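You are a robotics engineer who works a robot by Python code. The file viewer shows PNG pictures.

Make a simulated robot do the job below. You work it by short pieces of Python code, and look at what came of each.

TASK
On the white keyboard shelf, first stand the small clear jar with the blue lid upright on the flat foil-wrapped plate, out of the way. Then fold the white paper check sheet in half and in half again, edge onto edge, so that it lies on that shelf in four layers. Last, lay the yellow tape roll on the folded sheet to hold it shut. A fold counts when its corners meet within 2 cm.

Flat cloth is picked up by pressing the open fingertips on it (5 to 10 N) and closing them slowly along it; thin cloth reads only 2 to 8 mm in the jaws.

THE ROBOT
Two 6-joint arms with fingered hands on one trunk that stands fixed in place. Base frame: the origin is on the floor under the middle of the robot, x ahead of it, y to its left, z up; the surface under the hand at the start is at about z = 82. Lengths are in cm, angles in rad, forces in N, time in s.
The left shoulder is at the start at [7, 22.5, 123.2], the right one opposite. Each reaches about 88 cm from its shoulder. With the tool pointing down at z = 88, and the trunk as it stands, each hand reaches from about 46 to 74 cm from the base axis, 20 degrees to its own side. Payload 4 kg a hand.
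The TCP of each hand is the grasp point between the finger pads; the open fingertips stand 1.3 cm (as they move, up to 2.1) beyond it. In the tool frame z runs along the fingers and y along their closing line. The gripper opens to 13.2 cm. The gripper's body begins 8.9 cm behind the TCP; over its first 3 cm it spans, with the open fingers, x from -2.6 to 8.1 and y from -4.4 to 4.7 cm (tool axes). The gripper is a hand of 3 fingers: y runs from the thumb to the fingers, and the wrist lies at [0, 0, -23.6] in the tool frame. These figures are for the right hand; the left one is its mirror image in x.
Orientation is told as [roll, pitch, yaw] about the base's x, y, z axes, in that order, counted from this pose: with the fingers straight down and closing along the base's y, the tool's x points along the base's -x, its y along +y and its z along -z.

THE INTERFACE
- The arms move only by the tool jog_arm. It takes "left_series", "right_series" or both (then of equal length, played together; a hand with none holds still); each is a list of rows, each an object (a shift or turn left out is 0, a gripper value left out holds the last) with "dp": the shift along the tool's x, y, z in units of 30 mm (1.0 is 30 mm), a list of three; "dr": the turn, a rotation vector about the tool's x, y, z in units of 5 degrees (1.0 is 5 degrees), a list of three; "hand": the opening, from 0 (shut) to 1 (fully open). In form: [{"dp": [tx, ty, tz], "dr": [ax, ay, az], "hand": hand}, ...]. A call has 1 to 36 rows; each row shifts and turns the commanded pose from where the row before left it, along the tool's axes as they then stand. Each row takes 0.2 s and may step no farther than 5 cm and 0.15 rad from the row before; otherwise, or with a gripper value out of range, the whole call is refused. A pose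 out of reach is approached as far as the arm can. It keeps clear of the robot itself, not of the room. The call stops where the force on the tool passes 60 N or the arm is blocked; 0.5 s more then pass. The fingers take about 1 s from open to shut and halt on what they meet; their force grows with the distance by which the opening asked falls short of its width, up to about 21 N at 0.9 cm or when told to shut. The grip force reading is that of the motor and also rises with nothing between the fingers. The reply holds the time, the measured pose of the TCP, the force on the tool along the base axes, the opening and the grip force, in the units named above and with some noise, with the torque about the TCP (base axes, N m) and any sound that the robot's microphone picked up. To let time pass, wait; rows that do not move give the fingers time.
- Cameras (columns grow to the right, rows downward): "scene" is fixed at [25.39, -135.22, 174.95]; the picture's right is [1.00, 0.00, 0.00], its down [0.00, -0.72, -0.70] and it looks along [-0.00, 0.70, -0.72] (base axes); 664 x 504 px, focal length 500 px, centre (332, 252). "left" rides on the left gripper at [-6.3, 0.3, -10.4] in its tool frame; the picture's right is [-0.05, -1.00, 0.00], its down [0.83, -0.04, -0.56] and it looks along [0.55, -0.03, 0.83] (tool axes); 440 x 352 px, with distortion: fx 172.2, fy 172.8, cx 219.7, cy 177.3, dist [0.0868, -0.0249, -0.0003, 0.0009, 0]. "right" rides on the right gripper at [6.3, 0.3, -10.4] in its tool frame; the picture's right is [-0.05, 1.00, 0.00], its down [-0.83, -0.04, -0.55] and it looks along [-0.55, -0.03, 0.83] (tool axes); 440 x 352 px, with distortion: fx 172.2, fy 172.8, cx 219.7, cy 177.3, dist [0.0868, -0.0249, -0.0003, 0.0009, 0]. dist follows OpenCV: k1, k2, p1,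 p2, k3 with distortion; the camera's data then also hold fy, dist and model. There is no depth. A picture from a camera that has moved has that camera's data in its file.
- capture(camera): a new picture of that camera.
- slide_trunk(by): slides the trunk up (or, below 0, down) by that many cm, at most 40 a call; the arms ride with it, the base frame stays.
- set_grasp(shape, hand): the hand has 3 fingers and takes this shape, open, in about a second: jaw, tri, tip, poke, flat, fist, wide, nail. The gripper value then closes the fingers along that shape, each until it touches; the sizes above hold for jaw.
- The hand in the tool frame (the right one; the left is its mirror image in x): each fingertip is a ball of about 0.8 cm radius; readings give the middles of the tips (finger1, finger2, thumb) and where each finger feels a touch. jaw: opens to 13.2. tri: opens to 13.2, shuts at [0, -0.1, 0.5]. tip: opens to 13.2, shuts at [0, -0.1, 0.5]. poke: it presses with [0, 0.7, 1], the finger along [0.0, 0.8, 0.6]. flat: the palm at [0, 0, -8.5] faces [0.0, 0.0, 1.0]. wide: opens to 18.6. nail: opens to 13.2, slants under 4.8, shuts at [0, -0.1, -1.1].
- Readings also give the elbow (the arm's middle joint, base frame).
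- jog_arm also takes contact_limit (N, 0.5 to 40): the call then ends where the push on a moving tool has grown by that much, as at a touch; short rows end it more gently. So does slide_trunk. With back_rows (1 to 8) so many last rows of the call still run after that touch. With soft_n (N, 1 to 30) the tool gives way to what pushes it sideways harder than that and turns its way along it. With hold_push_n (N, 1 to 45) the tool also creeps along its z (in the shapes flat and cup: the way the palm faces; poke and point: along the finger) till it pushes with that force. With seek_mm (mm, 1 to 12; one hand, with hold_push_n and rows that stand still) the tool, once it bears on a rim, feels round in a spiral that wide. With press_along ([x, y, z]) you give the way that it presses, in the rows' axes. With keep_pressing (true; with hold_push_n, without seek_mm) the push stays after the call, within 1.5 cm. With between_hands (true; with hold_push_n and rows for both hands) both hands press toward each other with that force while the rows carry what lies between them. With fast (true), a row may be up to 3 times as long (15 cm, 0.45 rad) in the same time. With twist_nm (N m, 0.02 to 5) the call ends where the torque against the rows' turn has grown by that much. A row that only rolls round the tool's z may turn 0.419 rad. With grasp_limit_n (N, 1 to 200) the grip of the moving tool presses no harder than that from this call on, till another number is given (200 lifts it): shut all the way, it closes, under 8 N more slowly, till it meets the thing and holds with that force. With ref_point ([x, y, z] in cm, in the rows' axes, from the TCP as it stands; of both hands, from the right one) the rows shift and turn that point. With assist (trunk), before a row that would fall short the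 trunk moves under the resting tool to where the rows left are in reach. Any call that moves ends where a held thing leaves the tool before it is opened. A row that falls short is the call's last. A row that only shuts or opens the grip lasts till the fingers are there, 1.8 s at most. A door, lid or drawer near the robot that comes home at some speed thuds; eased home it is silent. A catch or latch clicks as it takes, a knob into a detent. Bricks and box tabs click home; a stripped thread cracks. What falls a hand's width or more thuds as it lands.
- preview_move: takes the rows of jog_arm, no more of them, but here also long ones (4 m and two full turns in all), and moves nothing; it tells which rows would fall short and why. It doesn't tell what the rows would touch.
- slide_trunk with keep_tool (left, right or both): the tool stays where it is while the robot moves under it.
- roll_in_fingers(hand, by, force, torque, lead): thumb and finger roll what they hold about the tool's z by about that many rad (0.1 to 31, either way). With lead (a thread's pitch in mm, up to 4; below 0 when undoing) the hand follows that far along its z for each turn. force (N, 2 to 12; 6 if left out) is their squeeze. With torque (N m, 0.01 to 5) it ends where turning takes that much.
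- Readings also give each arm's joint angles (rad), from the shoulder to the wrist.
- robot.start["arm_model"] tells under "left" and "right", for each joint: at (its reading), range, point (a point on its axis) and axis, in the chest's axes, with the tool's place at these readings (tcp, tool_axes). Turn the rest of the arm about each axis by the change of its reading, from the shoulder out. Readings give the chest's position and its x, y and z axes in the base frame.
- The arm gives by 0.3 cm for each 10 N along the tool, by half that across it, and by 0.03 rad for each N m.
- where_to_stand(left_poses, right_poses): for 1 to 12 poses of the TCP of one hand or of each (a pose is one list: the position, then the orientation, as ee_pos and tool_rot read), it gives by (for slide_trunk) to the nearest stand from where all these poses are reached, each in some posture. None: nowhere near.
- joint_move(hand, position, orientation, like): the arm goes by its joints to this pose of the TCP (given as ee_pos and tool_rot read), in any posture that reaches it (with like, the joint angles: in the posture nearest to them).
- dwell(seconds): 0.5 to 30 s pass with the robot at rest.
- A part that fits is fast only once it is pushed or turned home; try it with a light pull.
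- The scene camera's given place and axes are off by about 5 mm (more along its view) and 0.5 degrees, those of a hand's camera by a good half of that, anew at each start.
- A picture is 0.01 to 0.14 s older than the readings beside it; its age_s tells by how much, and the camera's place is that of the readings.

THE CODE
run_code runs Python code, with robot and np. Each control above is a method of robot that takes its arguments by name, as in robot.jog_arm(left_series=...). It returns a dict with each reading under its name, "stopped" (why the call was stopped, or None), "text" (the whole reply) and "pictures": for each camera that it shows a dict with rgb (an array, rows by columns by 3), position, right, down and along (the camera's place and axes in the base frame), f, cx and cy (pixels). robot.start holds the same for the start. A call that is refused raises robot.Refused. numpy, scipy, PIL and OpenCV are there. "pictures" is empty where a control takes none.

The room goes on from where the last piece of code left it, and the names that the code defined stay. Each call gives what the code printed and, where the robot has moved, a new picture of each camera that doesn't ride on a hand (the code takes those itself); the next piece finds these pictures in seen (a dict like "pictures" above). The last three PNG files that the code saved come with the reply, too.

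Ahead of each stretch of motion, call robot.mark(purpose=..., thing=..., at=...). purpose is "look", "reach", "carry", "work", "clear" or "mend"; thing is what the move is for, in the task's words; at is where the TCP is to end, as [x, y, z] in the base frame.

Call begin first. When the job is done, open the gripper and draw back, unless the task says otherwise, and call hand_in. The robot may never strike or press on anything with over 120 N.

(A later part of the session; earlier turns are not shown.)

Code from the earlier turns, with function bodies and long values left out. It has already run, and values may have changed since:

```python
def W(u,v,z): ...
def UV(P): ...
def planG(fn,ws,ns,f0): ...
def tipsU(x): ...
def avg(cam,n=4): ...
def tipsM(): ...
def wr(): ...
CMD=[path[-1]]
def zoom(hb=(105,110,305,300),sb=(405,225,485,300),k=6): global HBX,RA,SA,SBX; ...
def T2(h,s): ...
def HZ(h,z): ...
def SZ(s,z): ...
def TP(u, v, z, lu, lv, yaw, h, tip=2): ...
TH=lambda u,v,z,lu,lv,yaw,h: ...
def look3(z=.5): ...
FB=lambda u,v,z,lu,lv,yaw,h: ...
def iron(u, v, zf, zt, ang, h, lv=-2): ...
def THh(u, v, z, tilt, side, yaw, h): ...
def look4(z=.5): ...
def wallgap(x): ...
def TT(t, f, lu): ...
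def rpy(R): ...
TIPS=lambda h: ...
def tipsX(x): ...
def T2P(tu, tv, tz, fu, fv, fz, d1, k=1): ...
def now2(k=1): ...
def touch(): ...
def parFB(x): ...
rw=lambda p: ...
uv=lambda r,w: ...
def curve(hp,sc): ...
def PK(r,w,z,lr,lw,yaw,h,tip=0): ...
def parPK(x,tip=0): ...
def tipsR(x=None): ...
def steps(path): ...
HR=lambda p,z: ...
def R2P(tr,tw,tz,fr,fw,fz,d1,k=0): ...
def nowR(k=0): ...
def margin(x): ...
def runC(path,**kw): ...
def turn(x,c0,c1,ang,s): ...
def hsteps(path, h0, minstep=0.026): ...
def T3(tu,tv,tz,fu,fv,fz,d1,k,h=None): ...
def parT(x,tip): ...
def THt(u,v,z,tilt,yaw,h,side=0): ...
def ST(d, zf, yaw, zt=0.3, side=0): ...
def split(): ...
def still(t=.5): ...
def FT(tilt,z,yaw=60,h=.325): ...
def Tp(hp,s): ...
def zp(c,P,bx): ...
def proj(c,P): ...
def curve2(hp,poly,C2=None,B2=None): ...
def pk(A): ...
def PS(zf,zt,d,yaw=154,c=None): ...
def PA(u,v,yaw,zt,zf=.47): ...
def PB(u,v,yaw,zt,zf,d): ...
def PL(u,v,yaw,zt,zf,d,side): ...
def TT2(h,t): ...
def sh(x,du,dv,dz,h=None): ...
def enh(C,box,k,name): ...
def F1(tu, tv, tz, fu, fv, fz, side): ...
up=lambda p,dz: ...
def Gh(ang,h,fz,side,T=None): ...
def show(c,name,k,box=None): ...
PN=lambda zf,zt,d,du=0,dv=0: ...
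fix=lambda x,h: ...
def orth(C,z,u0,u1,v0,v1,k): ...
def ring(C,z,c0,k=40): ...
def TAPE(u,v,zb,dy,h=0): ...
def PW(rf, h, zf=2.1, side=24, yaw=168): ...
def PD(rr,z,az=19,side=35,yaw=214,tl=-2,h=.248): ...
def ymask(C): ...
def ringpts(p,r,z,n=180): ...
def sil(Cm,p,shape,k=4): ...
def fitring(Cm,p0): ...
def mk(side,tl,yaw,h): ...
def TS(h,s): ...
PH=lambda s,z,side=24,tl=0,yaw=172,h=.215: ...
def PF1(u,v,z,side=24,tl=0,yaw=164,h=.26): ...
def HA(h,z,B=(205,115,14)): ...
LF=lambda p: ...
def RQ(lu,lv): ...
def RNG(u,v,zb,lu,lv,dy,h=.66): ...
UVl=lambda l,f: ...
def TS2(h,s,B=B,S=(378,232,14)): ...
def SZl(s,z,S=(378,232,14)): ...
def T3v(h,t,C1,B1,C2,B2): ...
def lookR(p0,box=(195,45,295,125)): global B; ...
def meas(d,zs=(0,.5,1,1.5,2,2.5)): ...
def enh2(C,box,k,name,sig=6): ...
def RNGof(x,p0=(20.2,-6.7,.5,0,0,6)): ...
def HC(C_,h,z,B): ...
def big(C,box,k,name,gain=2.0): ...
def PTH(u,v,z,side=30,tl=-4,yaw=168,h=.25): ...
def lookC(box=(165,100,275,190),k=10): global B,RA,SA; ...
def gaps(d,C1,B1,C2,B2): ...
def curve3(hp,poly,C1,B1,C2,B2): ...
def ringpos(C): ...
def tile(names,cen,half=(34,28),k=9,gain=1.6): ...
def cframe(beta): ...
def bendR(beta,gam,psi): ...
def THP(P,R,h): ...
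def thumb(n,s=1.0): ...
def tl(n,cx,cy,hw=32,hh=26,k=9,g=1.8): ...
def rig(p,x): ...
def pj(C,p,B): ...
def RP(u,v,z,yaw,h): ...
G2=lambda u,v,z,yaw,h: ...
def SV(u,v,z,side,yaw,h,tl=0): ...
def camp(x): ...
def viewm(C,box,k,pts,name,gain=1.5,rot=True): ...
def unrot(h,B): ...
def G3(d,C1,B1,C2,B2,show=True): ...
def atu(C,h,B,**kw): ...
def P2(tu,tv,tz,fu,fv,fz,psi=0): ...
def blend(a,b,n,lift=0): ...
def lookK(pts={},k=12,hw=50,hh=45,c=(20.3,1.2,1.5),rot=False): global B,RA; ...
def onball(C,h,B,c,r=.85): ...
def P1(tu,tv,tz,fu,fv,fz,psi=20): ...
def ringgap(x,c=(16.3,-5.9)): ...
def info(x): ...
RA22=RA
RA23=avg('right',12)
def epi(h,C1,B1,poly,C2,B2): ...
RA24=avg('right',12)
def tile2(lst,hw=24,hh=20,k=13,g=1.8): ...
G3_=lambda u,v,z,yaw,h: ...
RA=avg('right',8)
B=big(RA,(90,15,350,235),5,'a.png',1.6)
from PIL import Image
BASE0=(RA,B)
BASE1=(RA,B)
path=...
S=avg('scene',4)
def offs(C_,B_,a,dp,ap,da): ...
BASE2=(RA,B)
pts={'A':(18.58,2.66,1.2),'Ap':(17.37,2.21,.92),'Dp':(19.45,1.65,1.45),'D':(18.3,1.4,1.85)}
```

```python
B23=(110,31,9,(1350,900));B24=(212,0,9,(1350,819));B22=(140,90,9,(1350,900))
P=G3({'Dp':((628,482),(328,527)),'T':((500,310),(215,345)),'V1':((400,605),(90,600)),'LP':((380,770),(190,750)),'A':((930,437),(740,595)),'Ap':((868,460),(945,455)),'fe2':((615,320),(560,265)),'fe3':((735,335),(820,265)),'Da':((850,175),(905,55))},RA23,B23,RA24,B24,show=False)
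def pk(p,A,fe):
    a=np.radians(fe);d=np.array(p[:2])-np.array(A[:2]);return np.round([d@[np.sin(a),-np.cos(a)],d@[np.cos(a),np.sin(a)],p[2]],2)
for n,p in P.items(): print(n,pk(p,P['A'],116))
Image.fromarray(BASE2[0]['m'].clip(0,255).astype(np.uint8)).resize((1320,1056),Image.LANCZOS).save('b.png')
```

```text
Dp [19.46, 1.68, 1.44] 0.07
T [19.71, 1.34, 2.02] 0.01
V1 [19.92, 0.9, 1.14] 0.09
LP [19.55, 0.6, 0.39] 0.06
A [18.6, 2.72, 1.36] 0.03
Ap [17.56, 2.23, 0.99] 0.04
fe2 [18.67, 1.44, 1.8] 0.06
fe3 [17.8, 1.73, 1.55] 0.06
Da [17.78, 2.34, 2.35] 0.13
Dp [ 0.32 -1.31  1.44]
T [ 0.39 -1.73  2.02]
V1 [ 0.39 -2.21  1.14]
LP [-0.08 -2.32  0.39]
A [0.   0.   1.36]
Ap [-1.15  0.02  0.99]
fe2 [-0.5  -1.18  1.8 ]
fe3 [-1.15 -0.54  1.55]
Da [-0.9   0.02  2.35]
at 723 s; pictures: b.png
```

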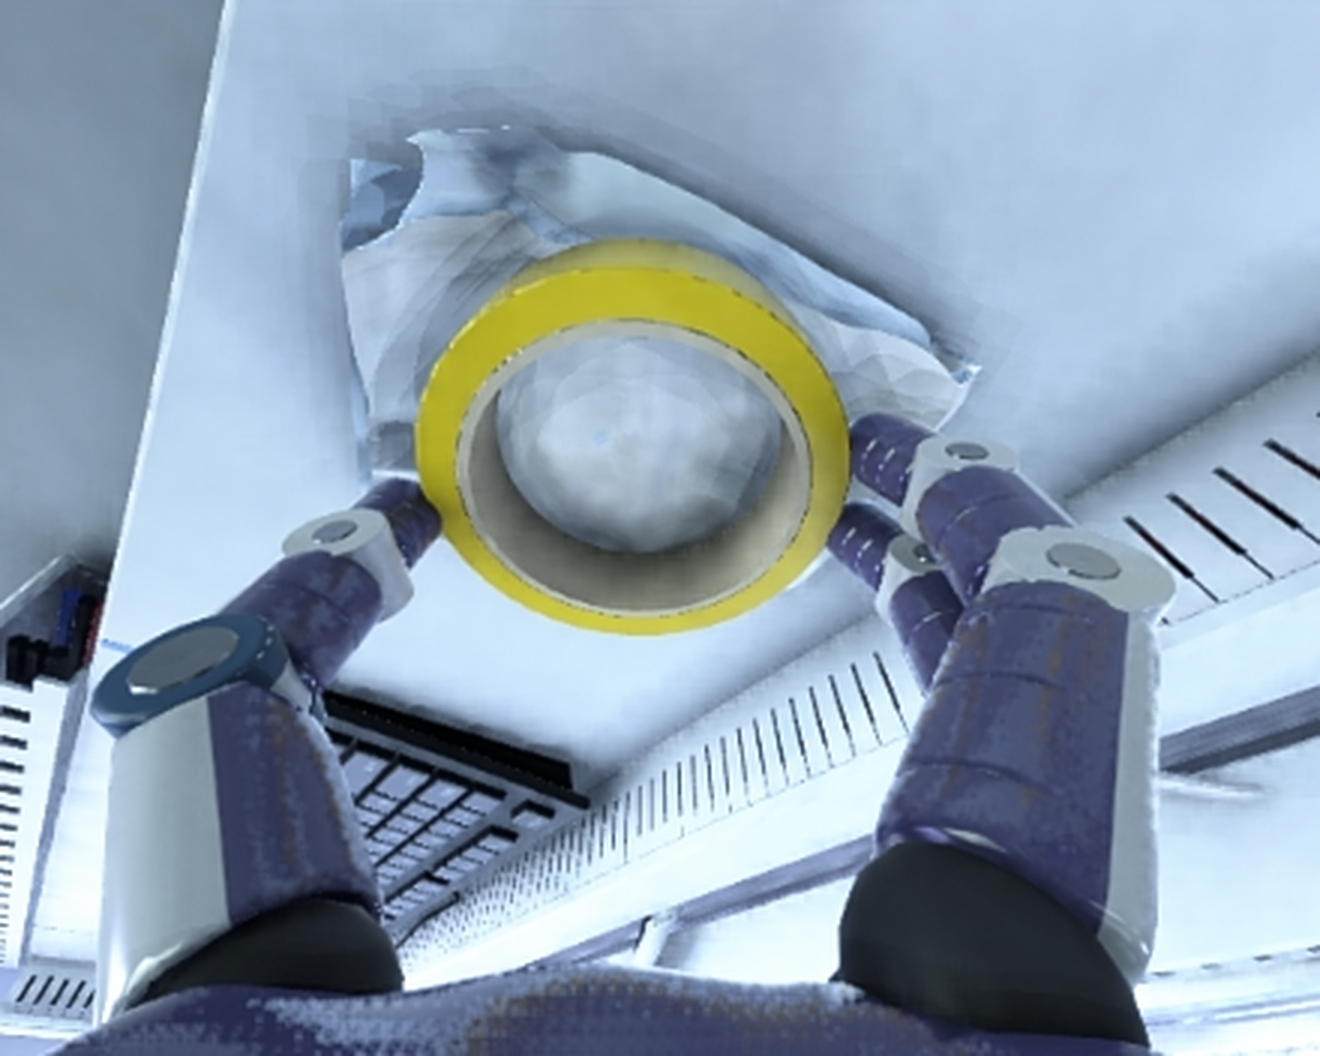

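```python
S=avg('scene',6);BS=big(S,(421-60,256-45,421+60,256+45),8,'c.png',1.3)
for n,h,z in (('E',(208,435),1.2),('K',(625,600),.8),('M',(730,370),1.0),('ringtop',(478,352),3.55)): print(n,HC(S,h,z,BS))
C_=BASE2[0];Bf=(0,0,3)
for n,h,z in (('rim1',(600,153),1.0),('rim2',(925,325),1.0),('M',(978,368),1.0),('fe1',(342,262),1.6),('fe2',(362,470),.8)): print(n,HC(C_,h,z,Bf))
PA=np.array([16.94,-.97]);FE=[125.]
def PK(r,s):
    a=np.radians(FE[0]);return PA+r*np.array([np.sin(a),-np.cos(a)])+s*np.array([np.cos(a),np.sin(a)])
def SQ(rf,rt,s,zf,zt,dyaw=0,side=0):
    # fingers' middle at r=rf (height zf), thumb at r=rt (height zt), both on the line s
    yaw=FE[0]+dyaw;a=np.radians(yaw);d=np.array([-np.sin(a),np.cos(a)]);e=-np.array([np.cos(a),np.sin(a)])
    L=np.hypot(rt-rf,zt-zf);h=(L-1.72)/13.2;tl=np.degrees(np.arctan2(zt-zf-.1,rt-rf));l=tl*d+side*e
    u,v=PK(rt,s);return TP(u,v,zt,l[0],l[1],yaw,h,2)
RC=(15.3,-8.95)
for x in (SQ(-11.8,1.8,-1.9,4.2,4.6),SQ(-11.8,1.8,-1.9,.95,1.55),SQ(-11.0,-.4,-1.9,.95,1.55),SQ(-11.0,-.4,-1.9,.95,1.55,0,-8)):
    info(x);print('  ringgap',ringgap(x,RC),'wall',wallgap(x))
```

```text
E [8.28, -3.89]
K [12.29, -16.98]
M [22.26, -13.68]
ringtop [15.07, -8.82]
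rim1 [19.92, -4.45]
rim2 [21.96, -12.13]
M [22.15, -14.07]
fe1 [15.27, -1.45]
fe2 [9.62, -3.29]
(0.41, 1.83) 0.9 [[9.06, -10.29, 4.2], [7.66, -8.3, 4.2], [19.5, -1.49, 4.6]] cam [ 17.1 -10.9  15.3] wrist [-0.02 -0.01  1.  ] ring 0.25
  ringgap 0.8 wall 9.05
(0.56, 1.92) 0.901 [[9.06, -10.29, 0.95], [7.66, -8.3, 0.95], [19.5, -1.49, 1.55]] cam [ 16.9 -11.   12.1] wrist [-0.03 -0.02  1.  ] ring -0.39
  ringgap 0.66 wall 9.03
(0.55, 1.93) 0.674 [[9.72, -9.84, 0.95], [8.32, -7.84, 0.95], [17.7, -2.76, 1.55]] cam [ 16.3 -11.5  12.1] wrist [-0.04 -0.03  1.  ] ring -0.9
  ringgap -0.07 wall 9.48
(-0.01, 1.42) 0.674 [[9.74, -9.87, 1.12], [8.36, -7.88, 0.78], [17.7, -2.76, 1.55]] cam [ 15.4 -10.2  12.9] wrist [-0.12  0.09  0.99] ring -0.9
  ringgap -0.08 wall 9.62
at 723 s; pictures: c.png
```

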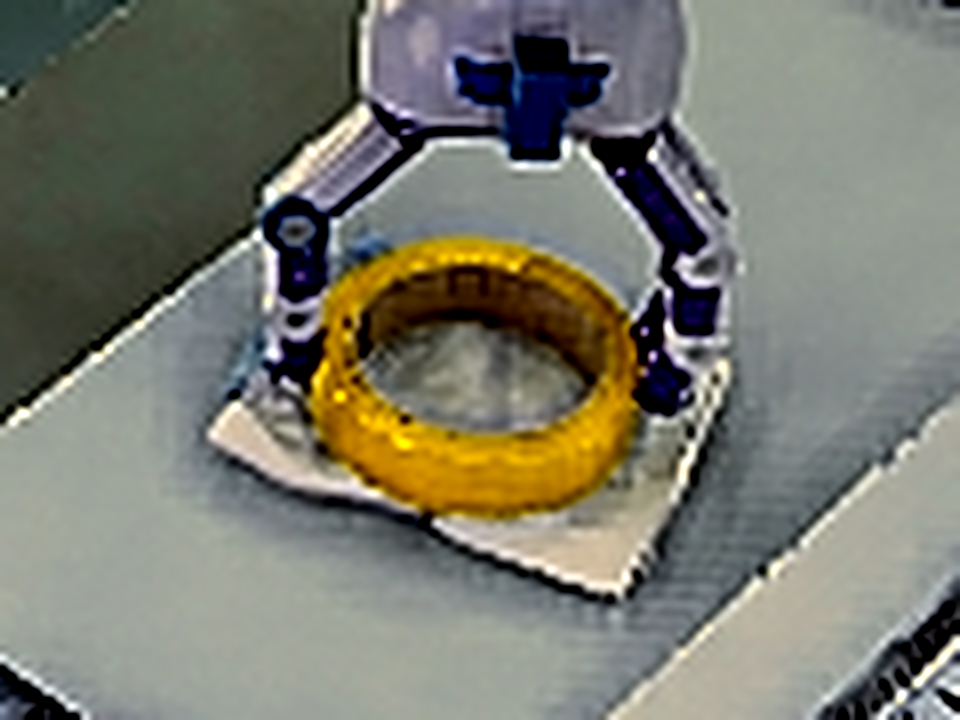

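```python
FE[0]=109.
x0=CMD[0];xo=G3_(15.3,-8.95,1.12,222,.84);xu=G3_(15.3,-8.95,3.0,220,.85)
xh=SQ(-10.8,2.3,-1.6,4.1,4.5);info(xh)
info(SQ(-10.8,2.3,-1.6,.95,1.55));info(SQ(-9.9,-.4,-1.6,.95,1.55))
path=[G3_(15.3,-8.95,1.12,222,h) for h in (.76,.84,.84)]+blend(xo,xu,3)+blend(xu,xh,19,.7)
print(min(margin(x)[0] for x in path),steps(path),[ringgap(x,RC) for x in path],min(wallgap(x) for x in path))
PATH=path
```

```text
(0.3, 1.66) 0.863 [[7.65, -7.15, 4.1], [6.85, -4.85, 4.1], [19.64, -1.73, 4.5]] cam [ 14.9 -10.   15.2] wrist [-0.02 -0.01  1.  ] ring 0.12
(0.47, 1.75) 0.863 [[7.65, -7.15, 0.95], [6.85, -4.85, 0.95], [19.64, -1.73, 1.55]] cam [ 14.8 -10.1  12.1] wrist [-0.04 -0.01  1.  ] ring -0.49
(0.41, 1.7) 0.591 [[8.5, -6.86, 0.95], [7.7, -4.55, 0.95], [17.08, -2.61, 1.55]] cam [ 13.8 -10.4  12.1] wrist [-0.05 -0.02  1.  ] ring -0.9
0.25 0.128 [0.03, 0.55, 0.55, 0.58, 0.85, 1.21, 1.2, 1.12, 1.05, 0.99, 0.97, 1.0, 1.05, 1.08, 1.07, 1.03, 0.95, 0.83, 0.69, 0.67, 0.83, 1.14, 1.51, 1.88, 2.19] 4.61
at 723 s; pictures: none, as the robot has not moved
```

```python
robot.mark(purpose='mend',thing='corner of the folded paper check sheet',at=PATH[-1][0].round(1).tolist())
r=runC(PATH+[PATH[-1]],grasp_limit_n=4)
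lookK(c=(17.5,-1.8,1.3),hw=45,hh=40,k=12,rot=True)
print(fitring(RA,np.array([15.3,-8.9,1.1,0,0])))
Image.fromarray(RA['m'].clip(0,255).astype(np.uint8)).resize((1320,1056),Image.LANCZOS).save('b.png')
BASE3=(RA,B)
```

```text
t 729.4 stop None w 11.34 gf 0.0 q [2.639, 1.292, 0.0, 1.866, 1.684, 0.983, -0.78]
[[7.53, -7.25, 4.08], [6.74, -4.96, 4.11], [19.45, -1.92, 4.42]] ('F uvz', array([-0.7,  0.8,  0.7]), 'M uvz', array([-0.01,  0.02, -0.02])) mean None touch None
(array([15.46, -9.01,  1.03,  1.42,  1.76]), 661)
at 729 s; pictures: scene, a.png, b.png
```

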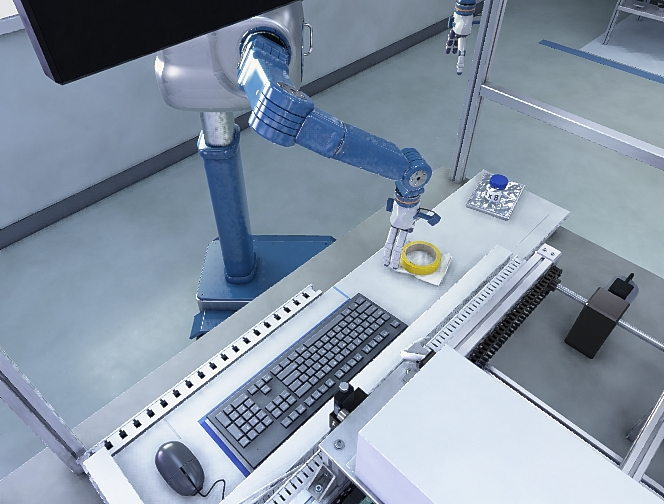

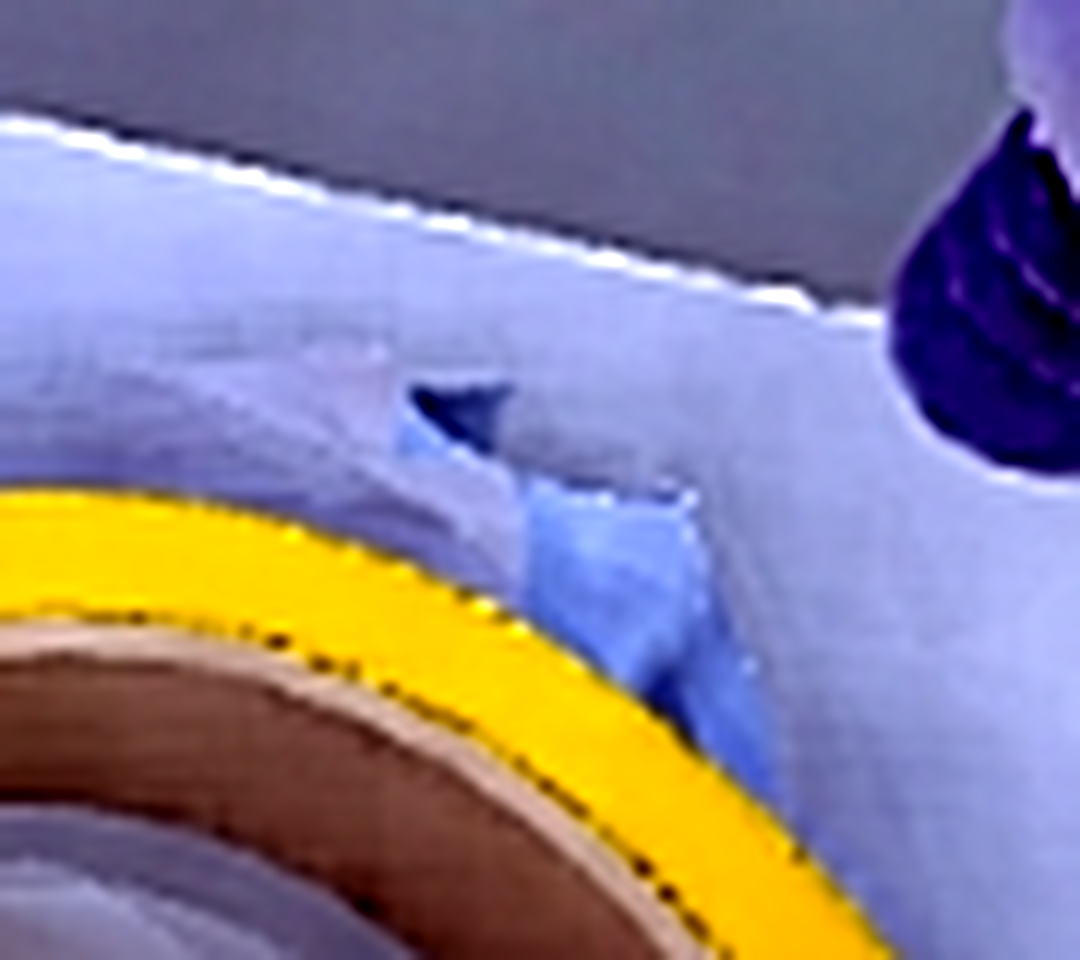

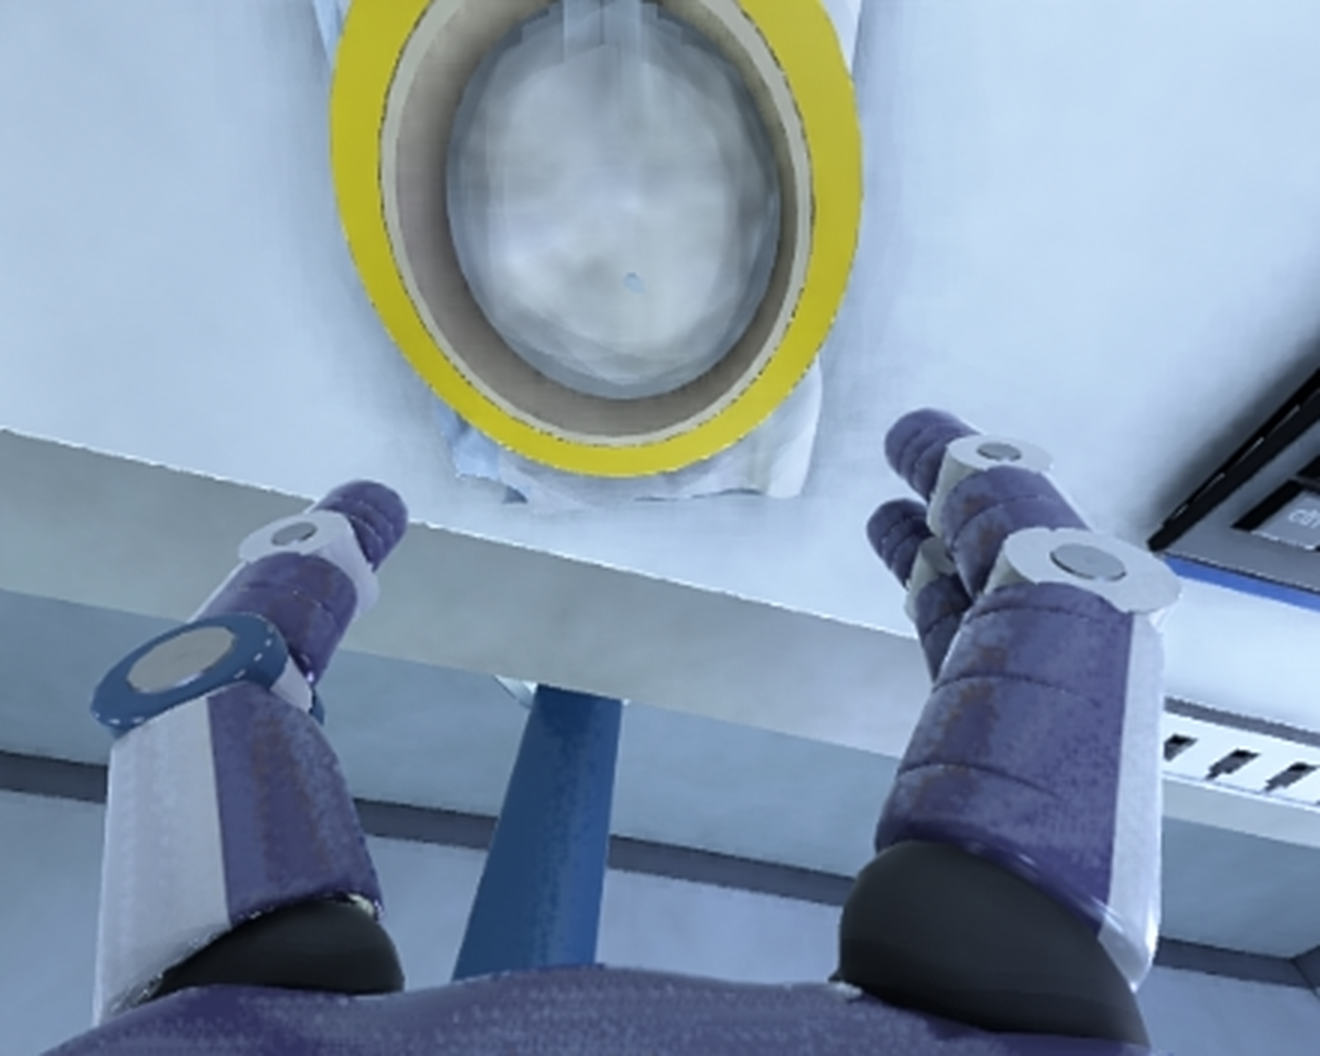

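```python
def toPK(p):
    a=np.radians(FE[0]);d=np.array(p[:2])-PA;return np.round([d@[np.sin(a),-np.cos(a)],d@[np.cos(a),np.sin(a)]],2)
for n,h,z in (('A',(515,385),1.25),('T',(690,495),2.0),('V1',(750,665),1.15),('Da',(385,345),2.2),('D',(520,480),1.85)):
    p=HC(RA,unrot(h,B),z,B);print(n,p,toPK(p))
for n,h,z in (('E',(800,495),1.2),('n1',(820,400),1.0),('n2',(818,360),1.0)):
    p=HC(RA,h,z,(0,0,3));print(n,p,toPK(p))
C2,B2=BASE2
P=G3({'A':((515,385),(440,312)),'T':((690,495),(690,235)),'V1':((750,665),(855,228)),'Da':((385,345),(415,572))},RA,B,C2,B2,show=False)
for n,p in P.items(): print(n,toPK(p))
```

```text
A [17.31, -1.04] [ 0.33 -0.19]
T [18.45, -2.13] [ 1.05 -1.59]
V1 [19.19, -2.88] [ 1.51 -2.54]
Da [16.15, -1.61] [-0.96 -0.35]
D [17.3, -2.26] [-0.08 -1.34]
E [8.37, -3.94] [-9.07 -0.02]
n1 [9.04, -6.8] [-9.37 -2.94]
n2 [9.57, -7.78] [-9.19 -4.04]
A [17.19, -1.18, 1.62] 0.11
T [18.55, -2.14, 1.87] 0.11
V1 [19.18, -2.93, 1.22] 0.01
Da [16.04, -1.78, 2.65] 0.13
A [ 0.17 -0.28]
T [ 1.14 -1.63]
V1 [ 1.48 -2.58]
Da [-1.11 -0.47]
at 729 s; pictures: none, as the robot has not moved
```

```python
path=planG(SQ,[(-10.5,2.65,-1.4,1.0,1.65),(-9.85,2.0,-1.4,1.0,1.65),(-9.7,1.15,-1.4,1.0,1.65)],[6,3,3],(-10.8,2.3,-1.6,4.1,4.5))
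print([round(x[2],3) for x in path])
robot.mark(purpose='work',thing='corner of the folded paper check sheet',at=path[-1][0].round(1).tolist())
r=runC(path+[path[-1]]*2,grasp_limit_n=4)
print([toPK(t).tolist()+[t[2]] for t in tipsM()])
lookK(c=(17.5,-1.8,1.3),hw=50,hh=42,k=12,rot=True)
Image.fromarray(RA['m'].clip(0,255).astype(np.uint8)).resize((1320,1056),Image.LANCZOS).save('b.png')
S=avg('scene',4);BS=big(S,(421-60,256-45,421+60,256+45),8,'c.png',1.3)
```

```text
[np.float64(0.873), np.float64(0.879), np.float64(0.88), np.float64(0.878), np.float64(0.873), np.float64(0.867), np.float64(0.844), np.float64(0.804), np.float64(0.769), np.float64(0.743), np.float64(0.718), np.float64(0.693)]
t 732.7 stop None w 8.82 gf 1.7 q [2.503, 1.236, 0.0, 1.827, 1.745, 0.819, -0.824]
[[8.78, -6.81, 0.96], [8.06, -4.55, 0.85], [18.19, -2.32, 1.34]] ('F uvz', array([-0.7, -0.4, -1.4]), 'M uvz', array([0.01, 0.01, 0.  ])) mean [-0.24, -0.14, 0.06] touch None
[[-9.62, -2.87, 0.96], [-9.56, -0.49, 0.85], [0.74, -1.68, 1.34]]
at 733 s; pictures: scene, a.png, b.png, c.png
```

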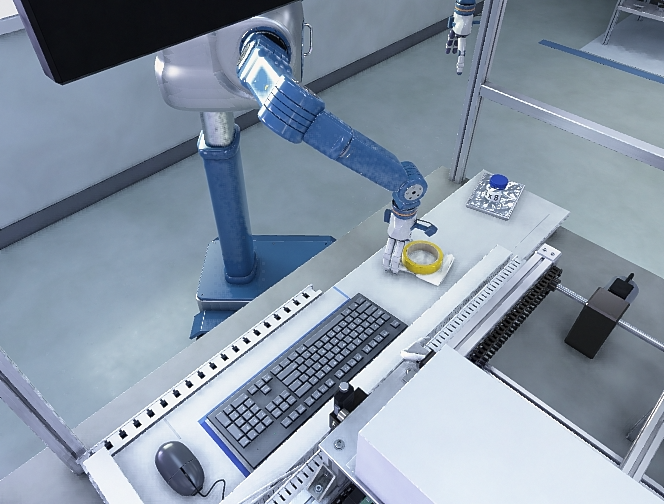

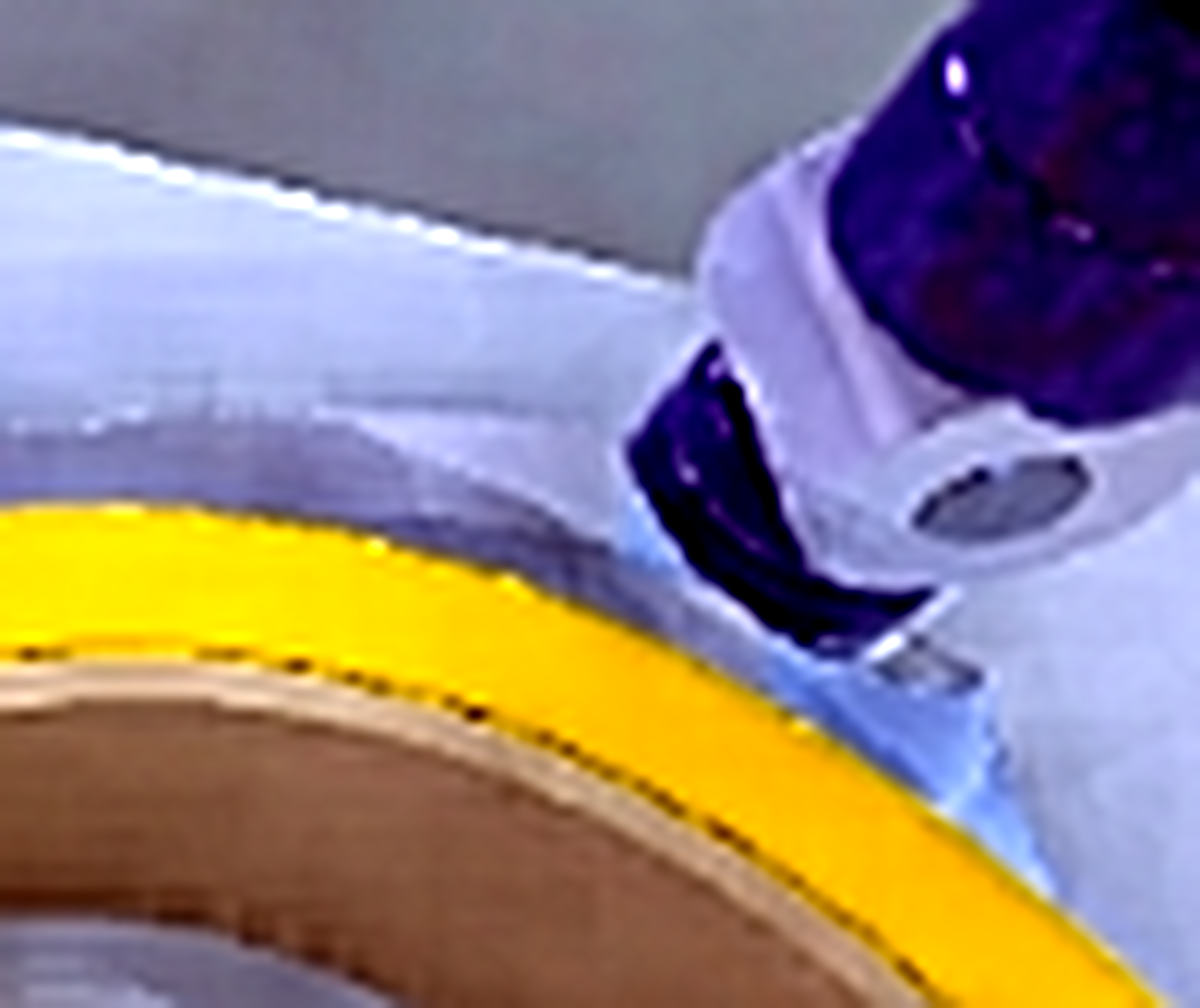

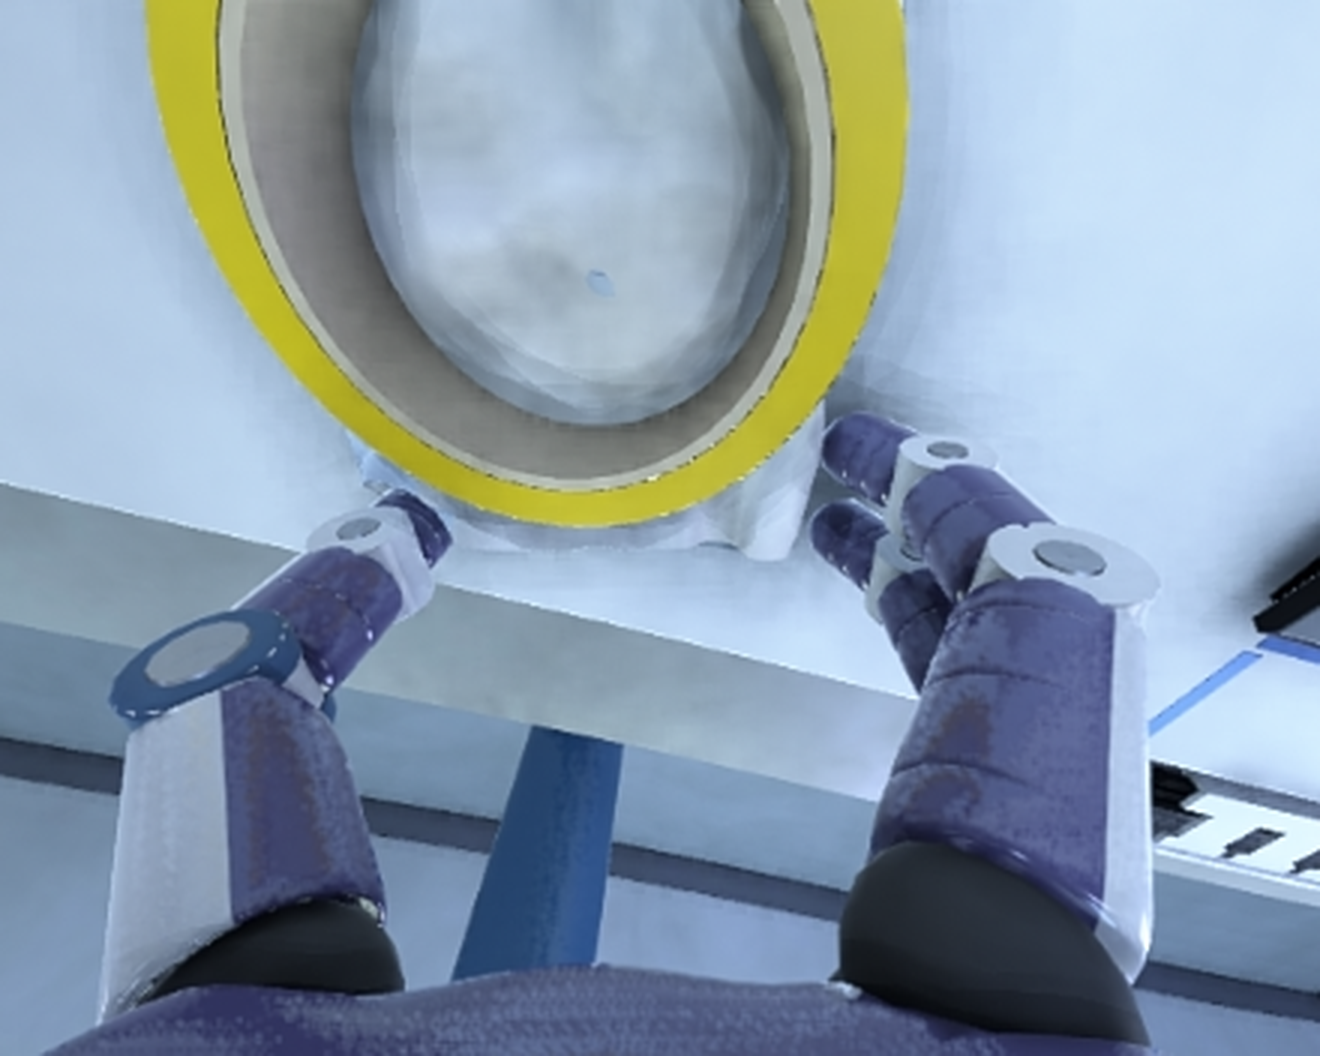

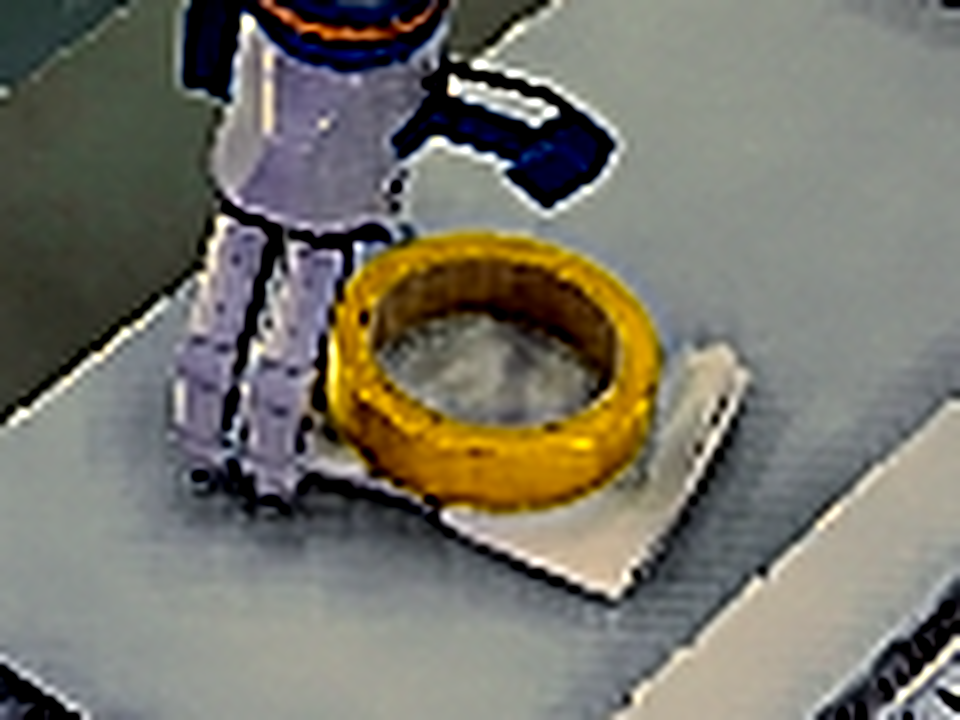

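```python
for n,h,z in (('x',(985,685),1.2),('x',(985,685),1.8),('y',(870,660),1.8),('Da',(620,420),2.4),('z',(1000,760),1.2)):
    p=HC(RA,unrot(h,B),z,B);print(n,p,toPK(p))
for n,h,z in (('E',(788,558),1.2),('n1',(820,420),1.0)):
    p=HC(RA,h,z,(0,0,3));print(n,p,toPK(p))
RA=avg('right',16)
q=np.ravel(proj(RA,W(18.2,-2.4,83.6))).astype(int)
B=viewm(RA,(q[0]-26,q[1]-22,q[0]+26,q[1]+22),22,{'th':tipsM()[2]},'a.png',1.3,True)
print(fitring(RA,np.array([15.5,-8.9,1.1,0,0])))
```

```text
x [19.93, -2.44] [ 2.35 -2.36]
x [19.61, -2.88] [ 1.9  -2.68]
y [18.98, -2.92] [ 1.29 -2.51]
Da [17.3, -2.11] [-0.03 -1.2 ]
z [20.0, -2.95] [ 2.25 -2.87]
E [9.19, -3.52] [-8.16  0.11]
n1 [9.99, -7.12] [-8.57 -3.55]
(array([15.98, -9.3 ,  1.14,  1.9 , -0.2 ]), 768)
at 733 s; pictures: a.png
```

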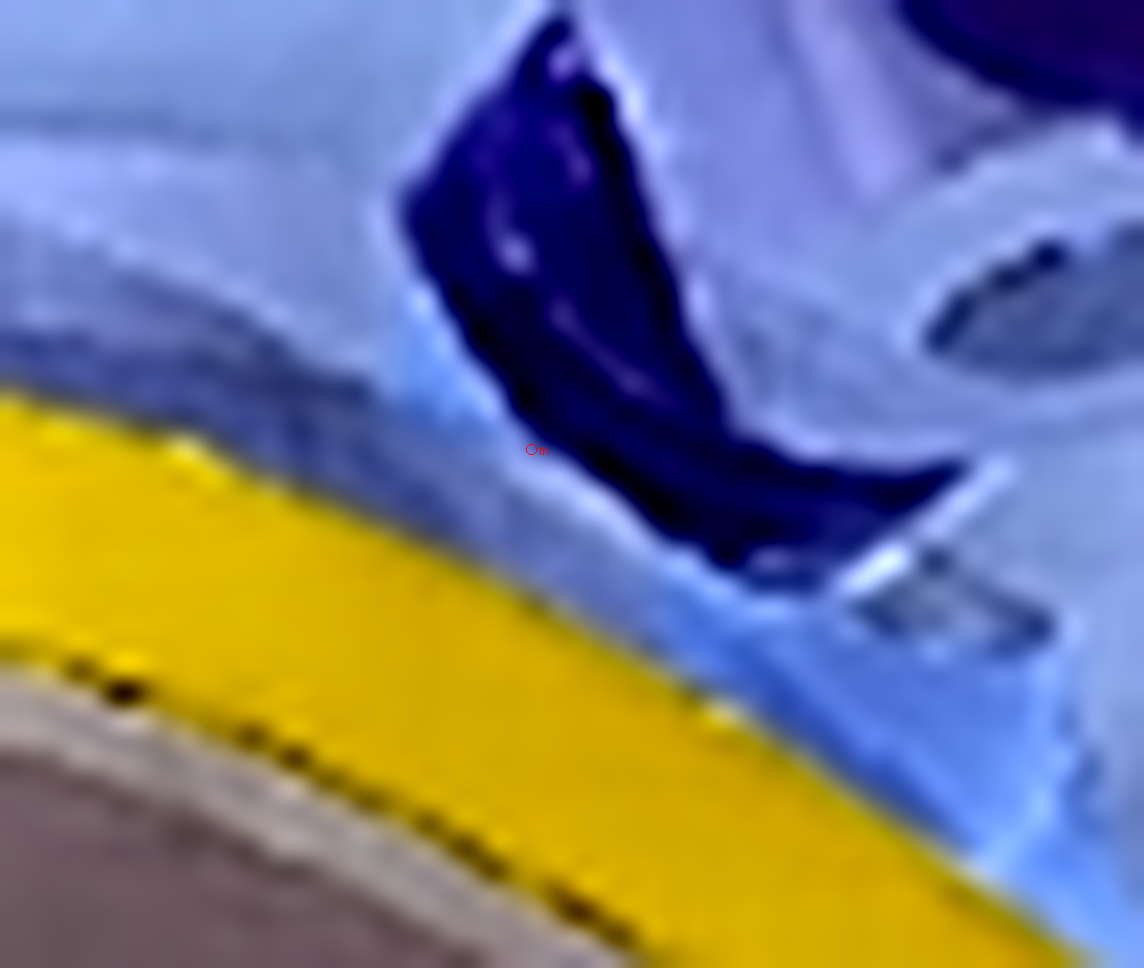

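```python
path=planG(SQ,[(-9.85,2.4,-1.35,1.05,1.85),(-9.9,3.7,-1.45,1.1,1.9)],[3,3],(-9.7,1.15,-1.4,1.0,1.65))
robot.mark(purpose='mend',thing='corner of the folded paper check sheet',at=path[-1][0].round(1).tolist())
r=runC(path+[path[-1]]*2,grasp_limit_n=4)
print([toPK(t).tolist()+[t[2]] for t in tipsM()])
lookK(c=(18.2,-2.2,1.4),hw=40,hh=32,k=15,rot=True)
Image.fromarray(RA['m'].clip(0,255).astype(np.uint8)).resize((1320,1056),Image.LANCZOS).save('b.png')
print(fitring(RA,np.array([15.9,-9.2,1.1,0,0])))
```

```text
t 734.5 stop None w 11.83 gf 0.0 q [2.477, 1.176, 0.0, 1.838, 1.789, 0.771, -0.812]
[[8.42, -6.95, 1.02], [7.54, -4.67, 1.01], [20.88, -1.36, 1.82]] ('F uvz', array([-0.1,  0.6, -0.6]), 'M uvz', array([-0.01,  0.04,  0.03])) mean [0.15, 0.54, -0.26] touch None
[[-10.0, -2.88, 1.02], [-10.09, -0.44, 1.01], [3.6, -1.65, 1.82]]
(array([15.87, -9.34,  1.21,  5.24, -1.44]), 733)
at 735 s; pictures: scene, a.png, b.png
```

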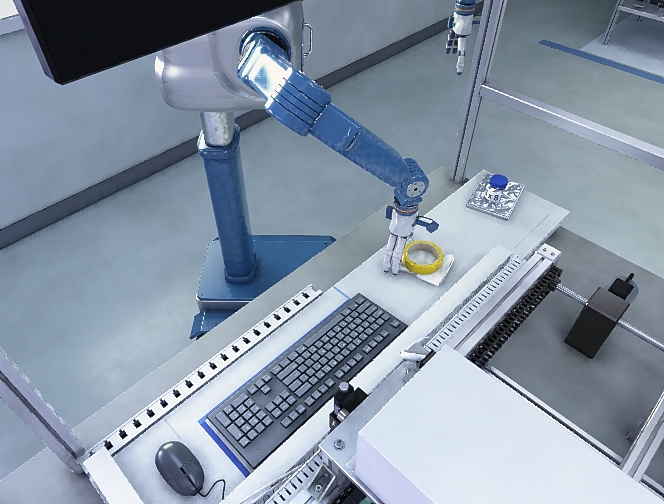

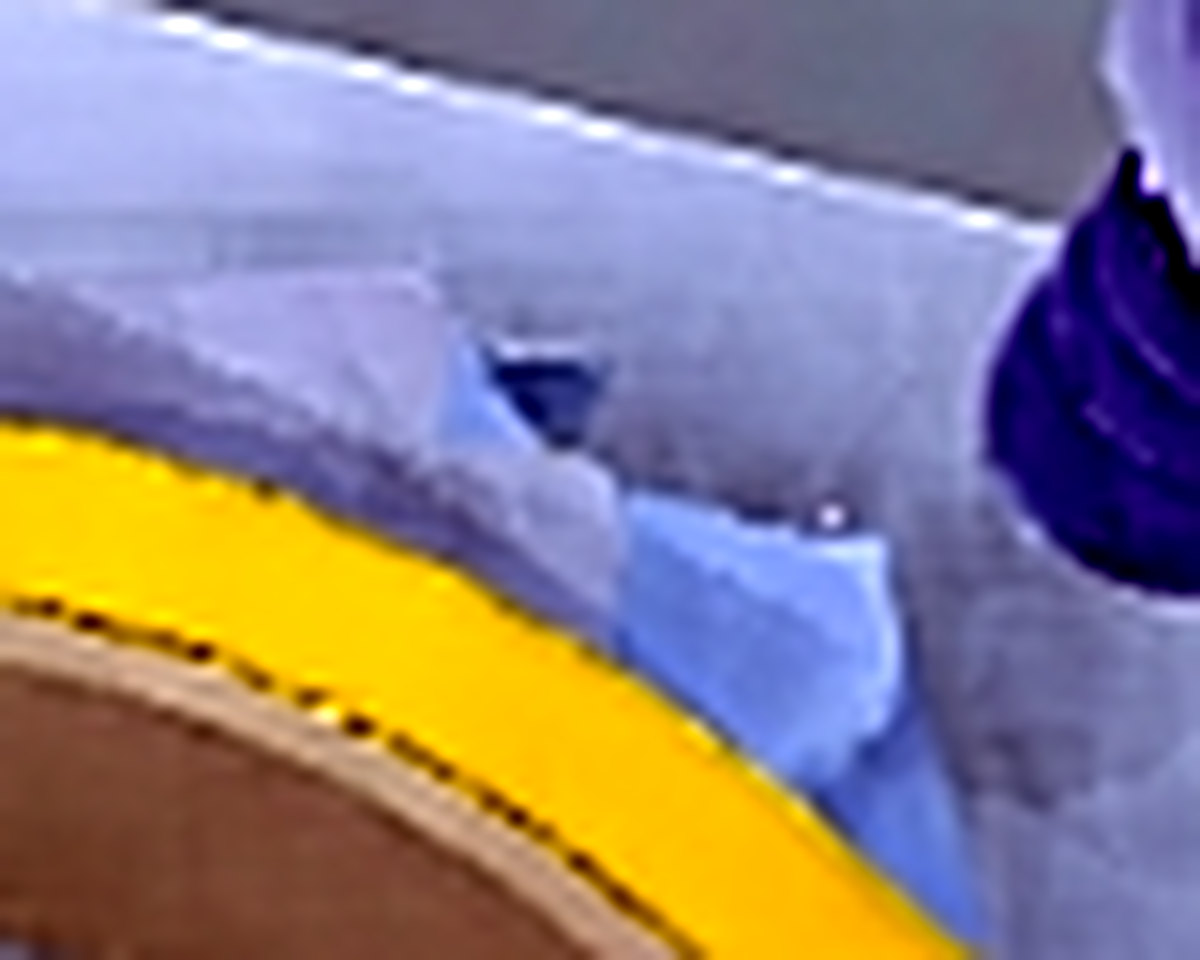

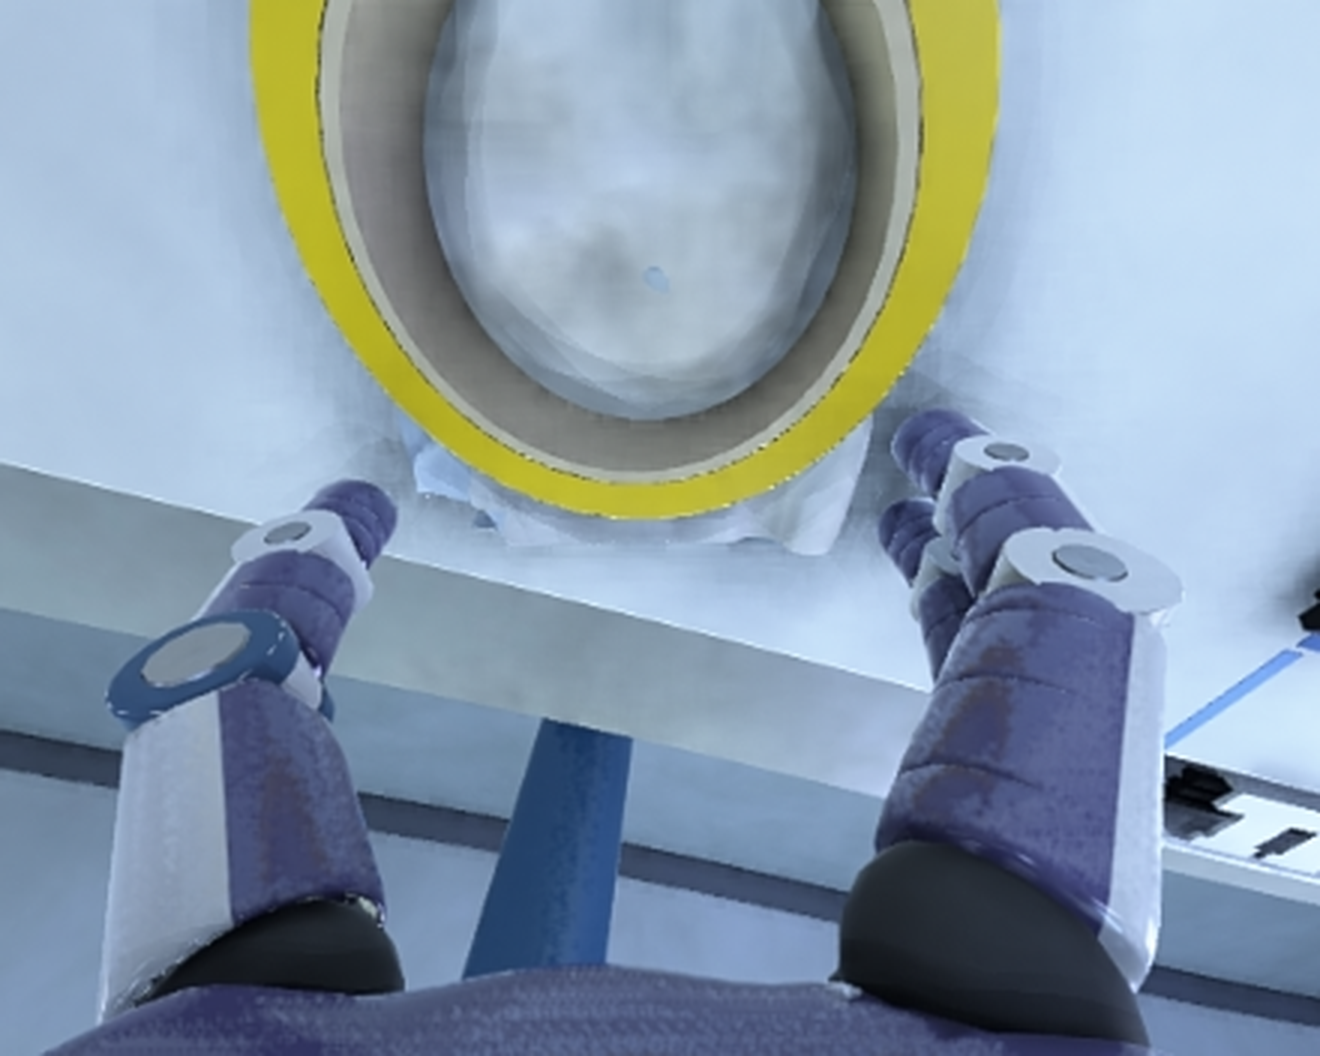

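```python
for n,h,z in (('A',(608,358),1.3),('T',(885,542),1.95),('Dp?',(832,515),1.45),('V1',(905,690),1.2),('sk',(985,920),1.0),('Da',(425,265),2.4),('D',(600,465),1.85)):
    p=HC(RA,unrot(h,B),z,B);print(n,p,toPK(p))
for n,h,z in (('E',(826,553),1.2),('n1',(868,430),1.0)):
    p=HC(RA,h,z,(0,0,3));print(n,p,toPK(p))
BASE4=(RA,B)
S=avg('scene',4);BS=big(S,(421-60,256-45,421+60,256+45),8,'c.png',1.3)
```

```text
A [18.31, -1.41] [ 1.15 -0.86]
T [19.46, -2.59] [ 1.86 -2.35]
Dp? [19.41, -2.14] [ 1.95 -1.91]
V1 [19.88, -2.87] [ 2.16 -2.75]
sk [20.33, -3.87] [ 2.26 -3.85]
Da [17.09, -2.01] [-0.2  -1.03]
D [18.16, -2.5] [ 0.66 -1.84]
E [9.2, -3.51] [-8.15  0.12]
n1 [9.76, -6.81] [-8.69 -3.18]
at 735 s; pictures: c.png
```

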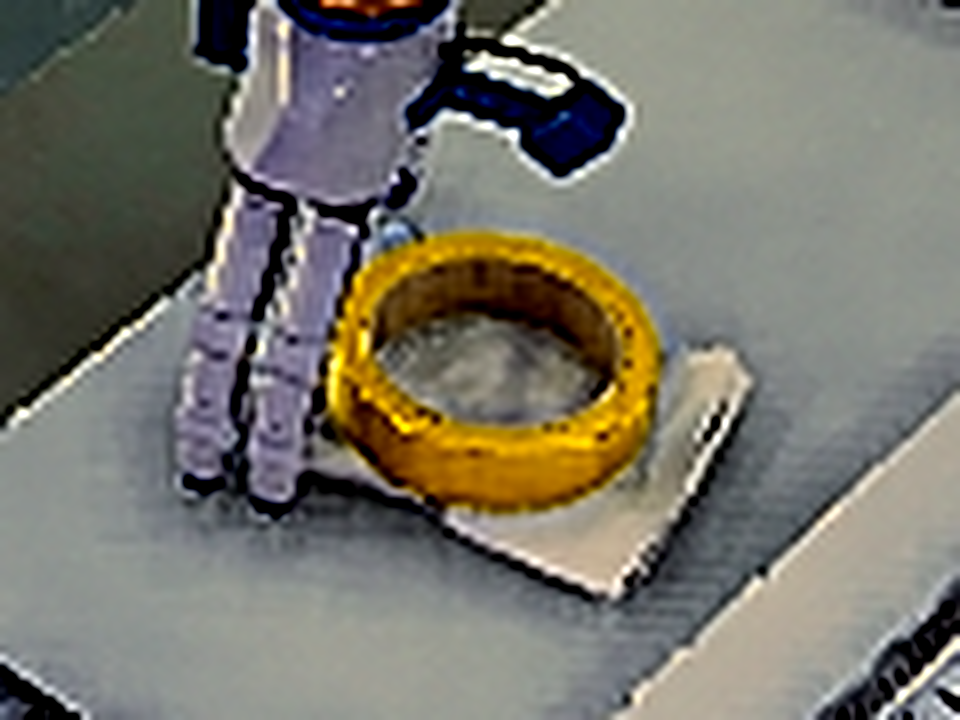

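```python
x0=CMD[0]
PA=np.array([18.31,-1.41]);FE[0]=104.
x1=SQ(-10.7,2.5,-1.85,1.05,1.85)
path=blend(x0,x1,3)+planG(SQ,[(-10.45,1.9,-1.85,1.05,1.88),(-10.4,.9,-1.85,1.05,1.9)],[2,3],(-10.7,2.5,-1.85,1.05,1.85))
print([toPK(t).tolist() for t in tipsX(x0)],[round(float(x[2]),3) for x in path])
robot.mark(purpose='work',thing='corner of the folded paper check sheet',at=path[-1][0].round(1).tolist())
r=runC(path+[path[-1]]*2,grasp_limit_n=4)
print([toPK(t).tolist()+[t[2]] for t in tipsM()])
lookK(c=(18.4,-2.6,1.4),hw=40,hh=32,k=15,rot=True)
Image.fromarray(RA['m'].clip(0,255).astype(np.uint8)).resize((1320,1056),Image.LANCZOS).save('b.png')
S=avg('scene',4);BS=big(S,(421-60,256-45,421+60,256+45),8,'c.png',1.3)
```

```text
[[-10.85, -2.76], [-11.07, -0.33], [2.59, -0.36]] [0.893, 0.88, 0.872, 0.837, 0.807, 0.781, 0.755, 0.728]
t 737.0 stop None w 9.23 gf 1.5 q [2.473, 1.187, 0.0, 1.801, 1.824, 0.771, -0.784]
[[8.98, -7.02, 1.08], [8.61, -4.6, 1.08], [19.23, -3.17, 1.85]] ('F uvz', array([-1.1, -0.7,  1.4]), 'M uvz', array([-0.  , -0.01, -0.02])) mean [-0.01, -0.1, 0.37] touch None
[[-10.41, -3.19, 1.08], [-10.18, -0.75, 1.08], [0.47, -1.93, 1.85]]
at 737 s; pictures: scene, a.png, b.png, c.png
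```

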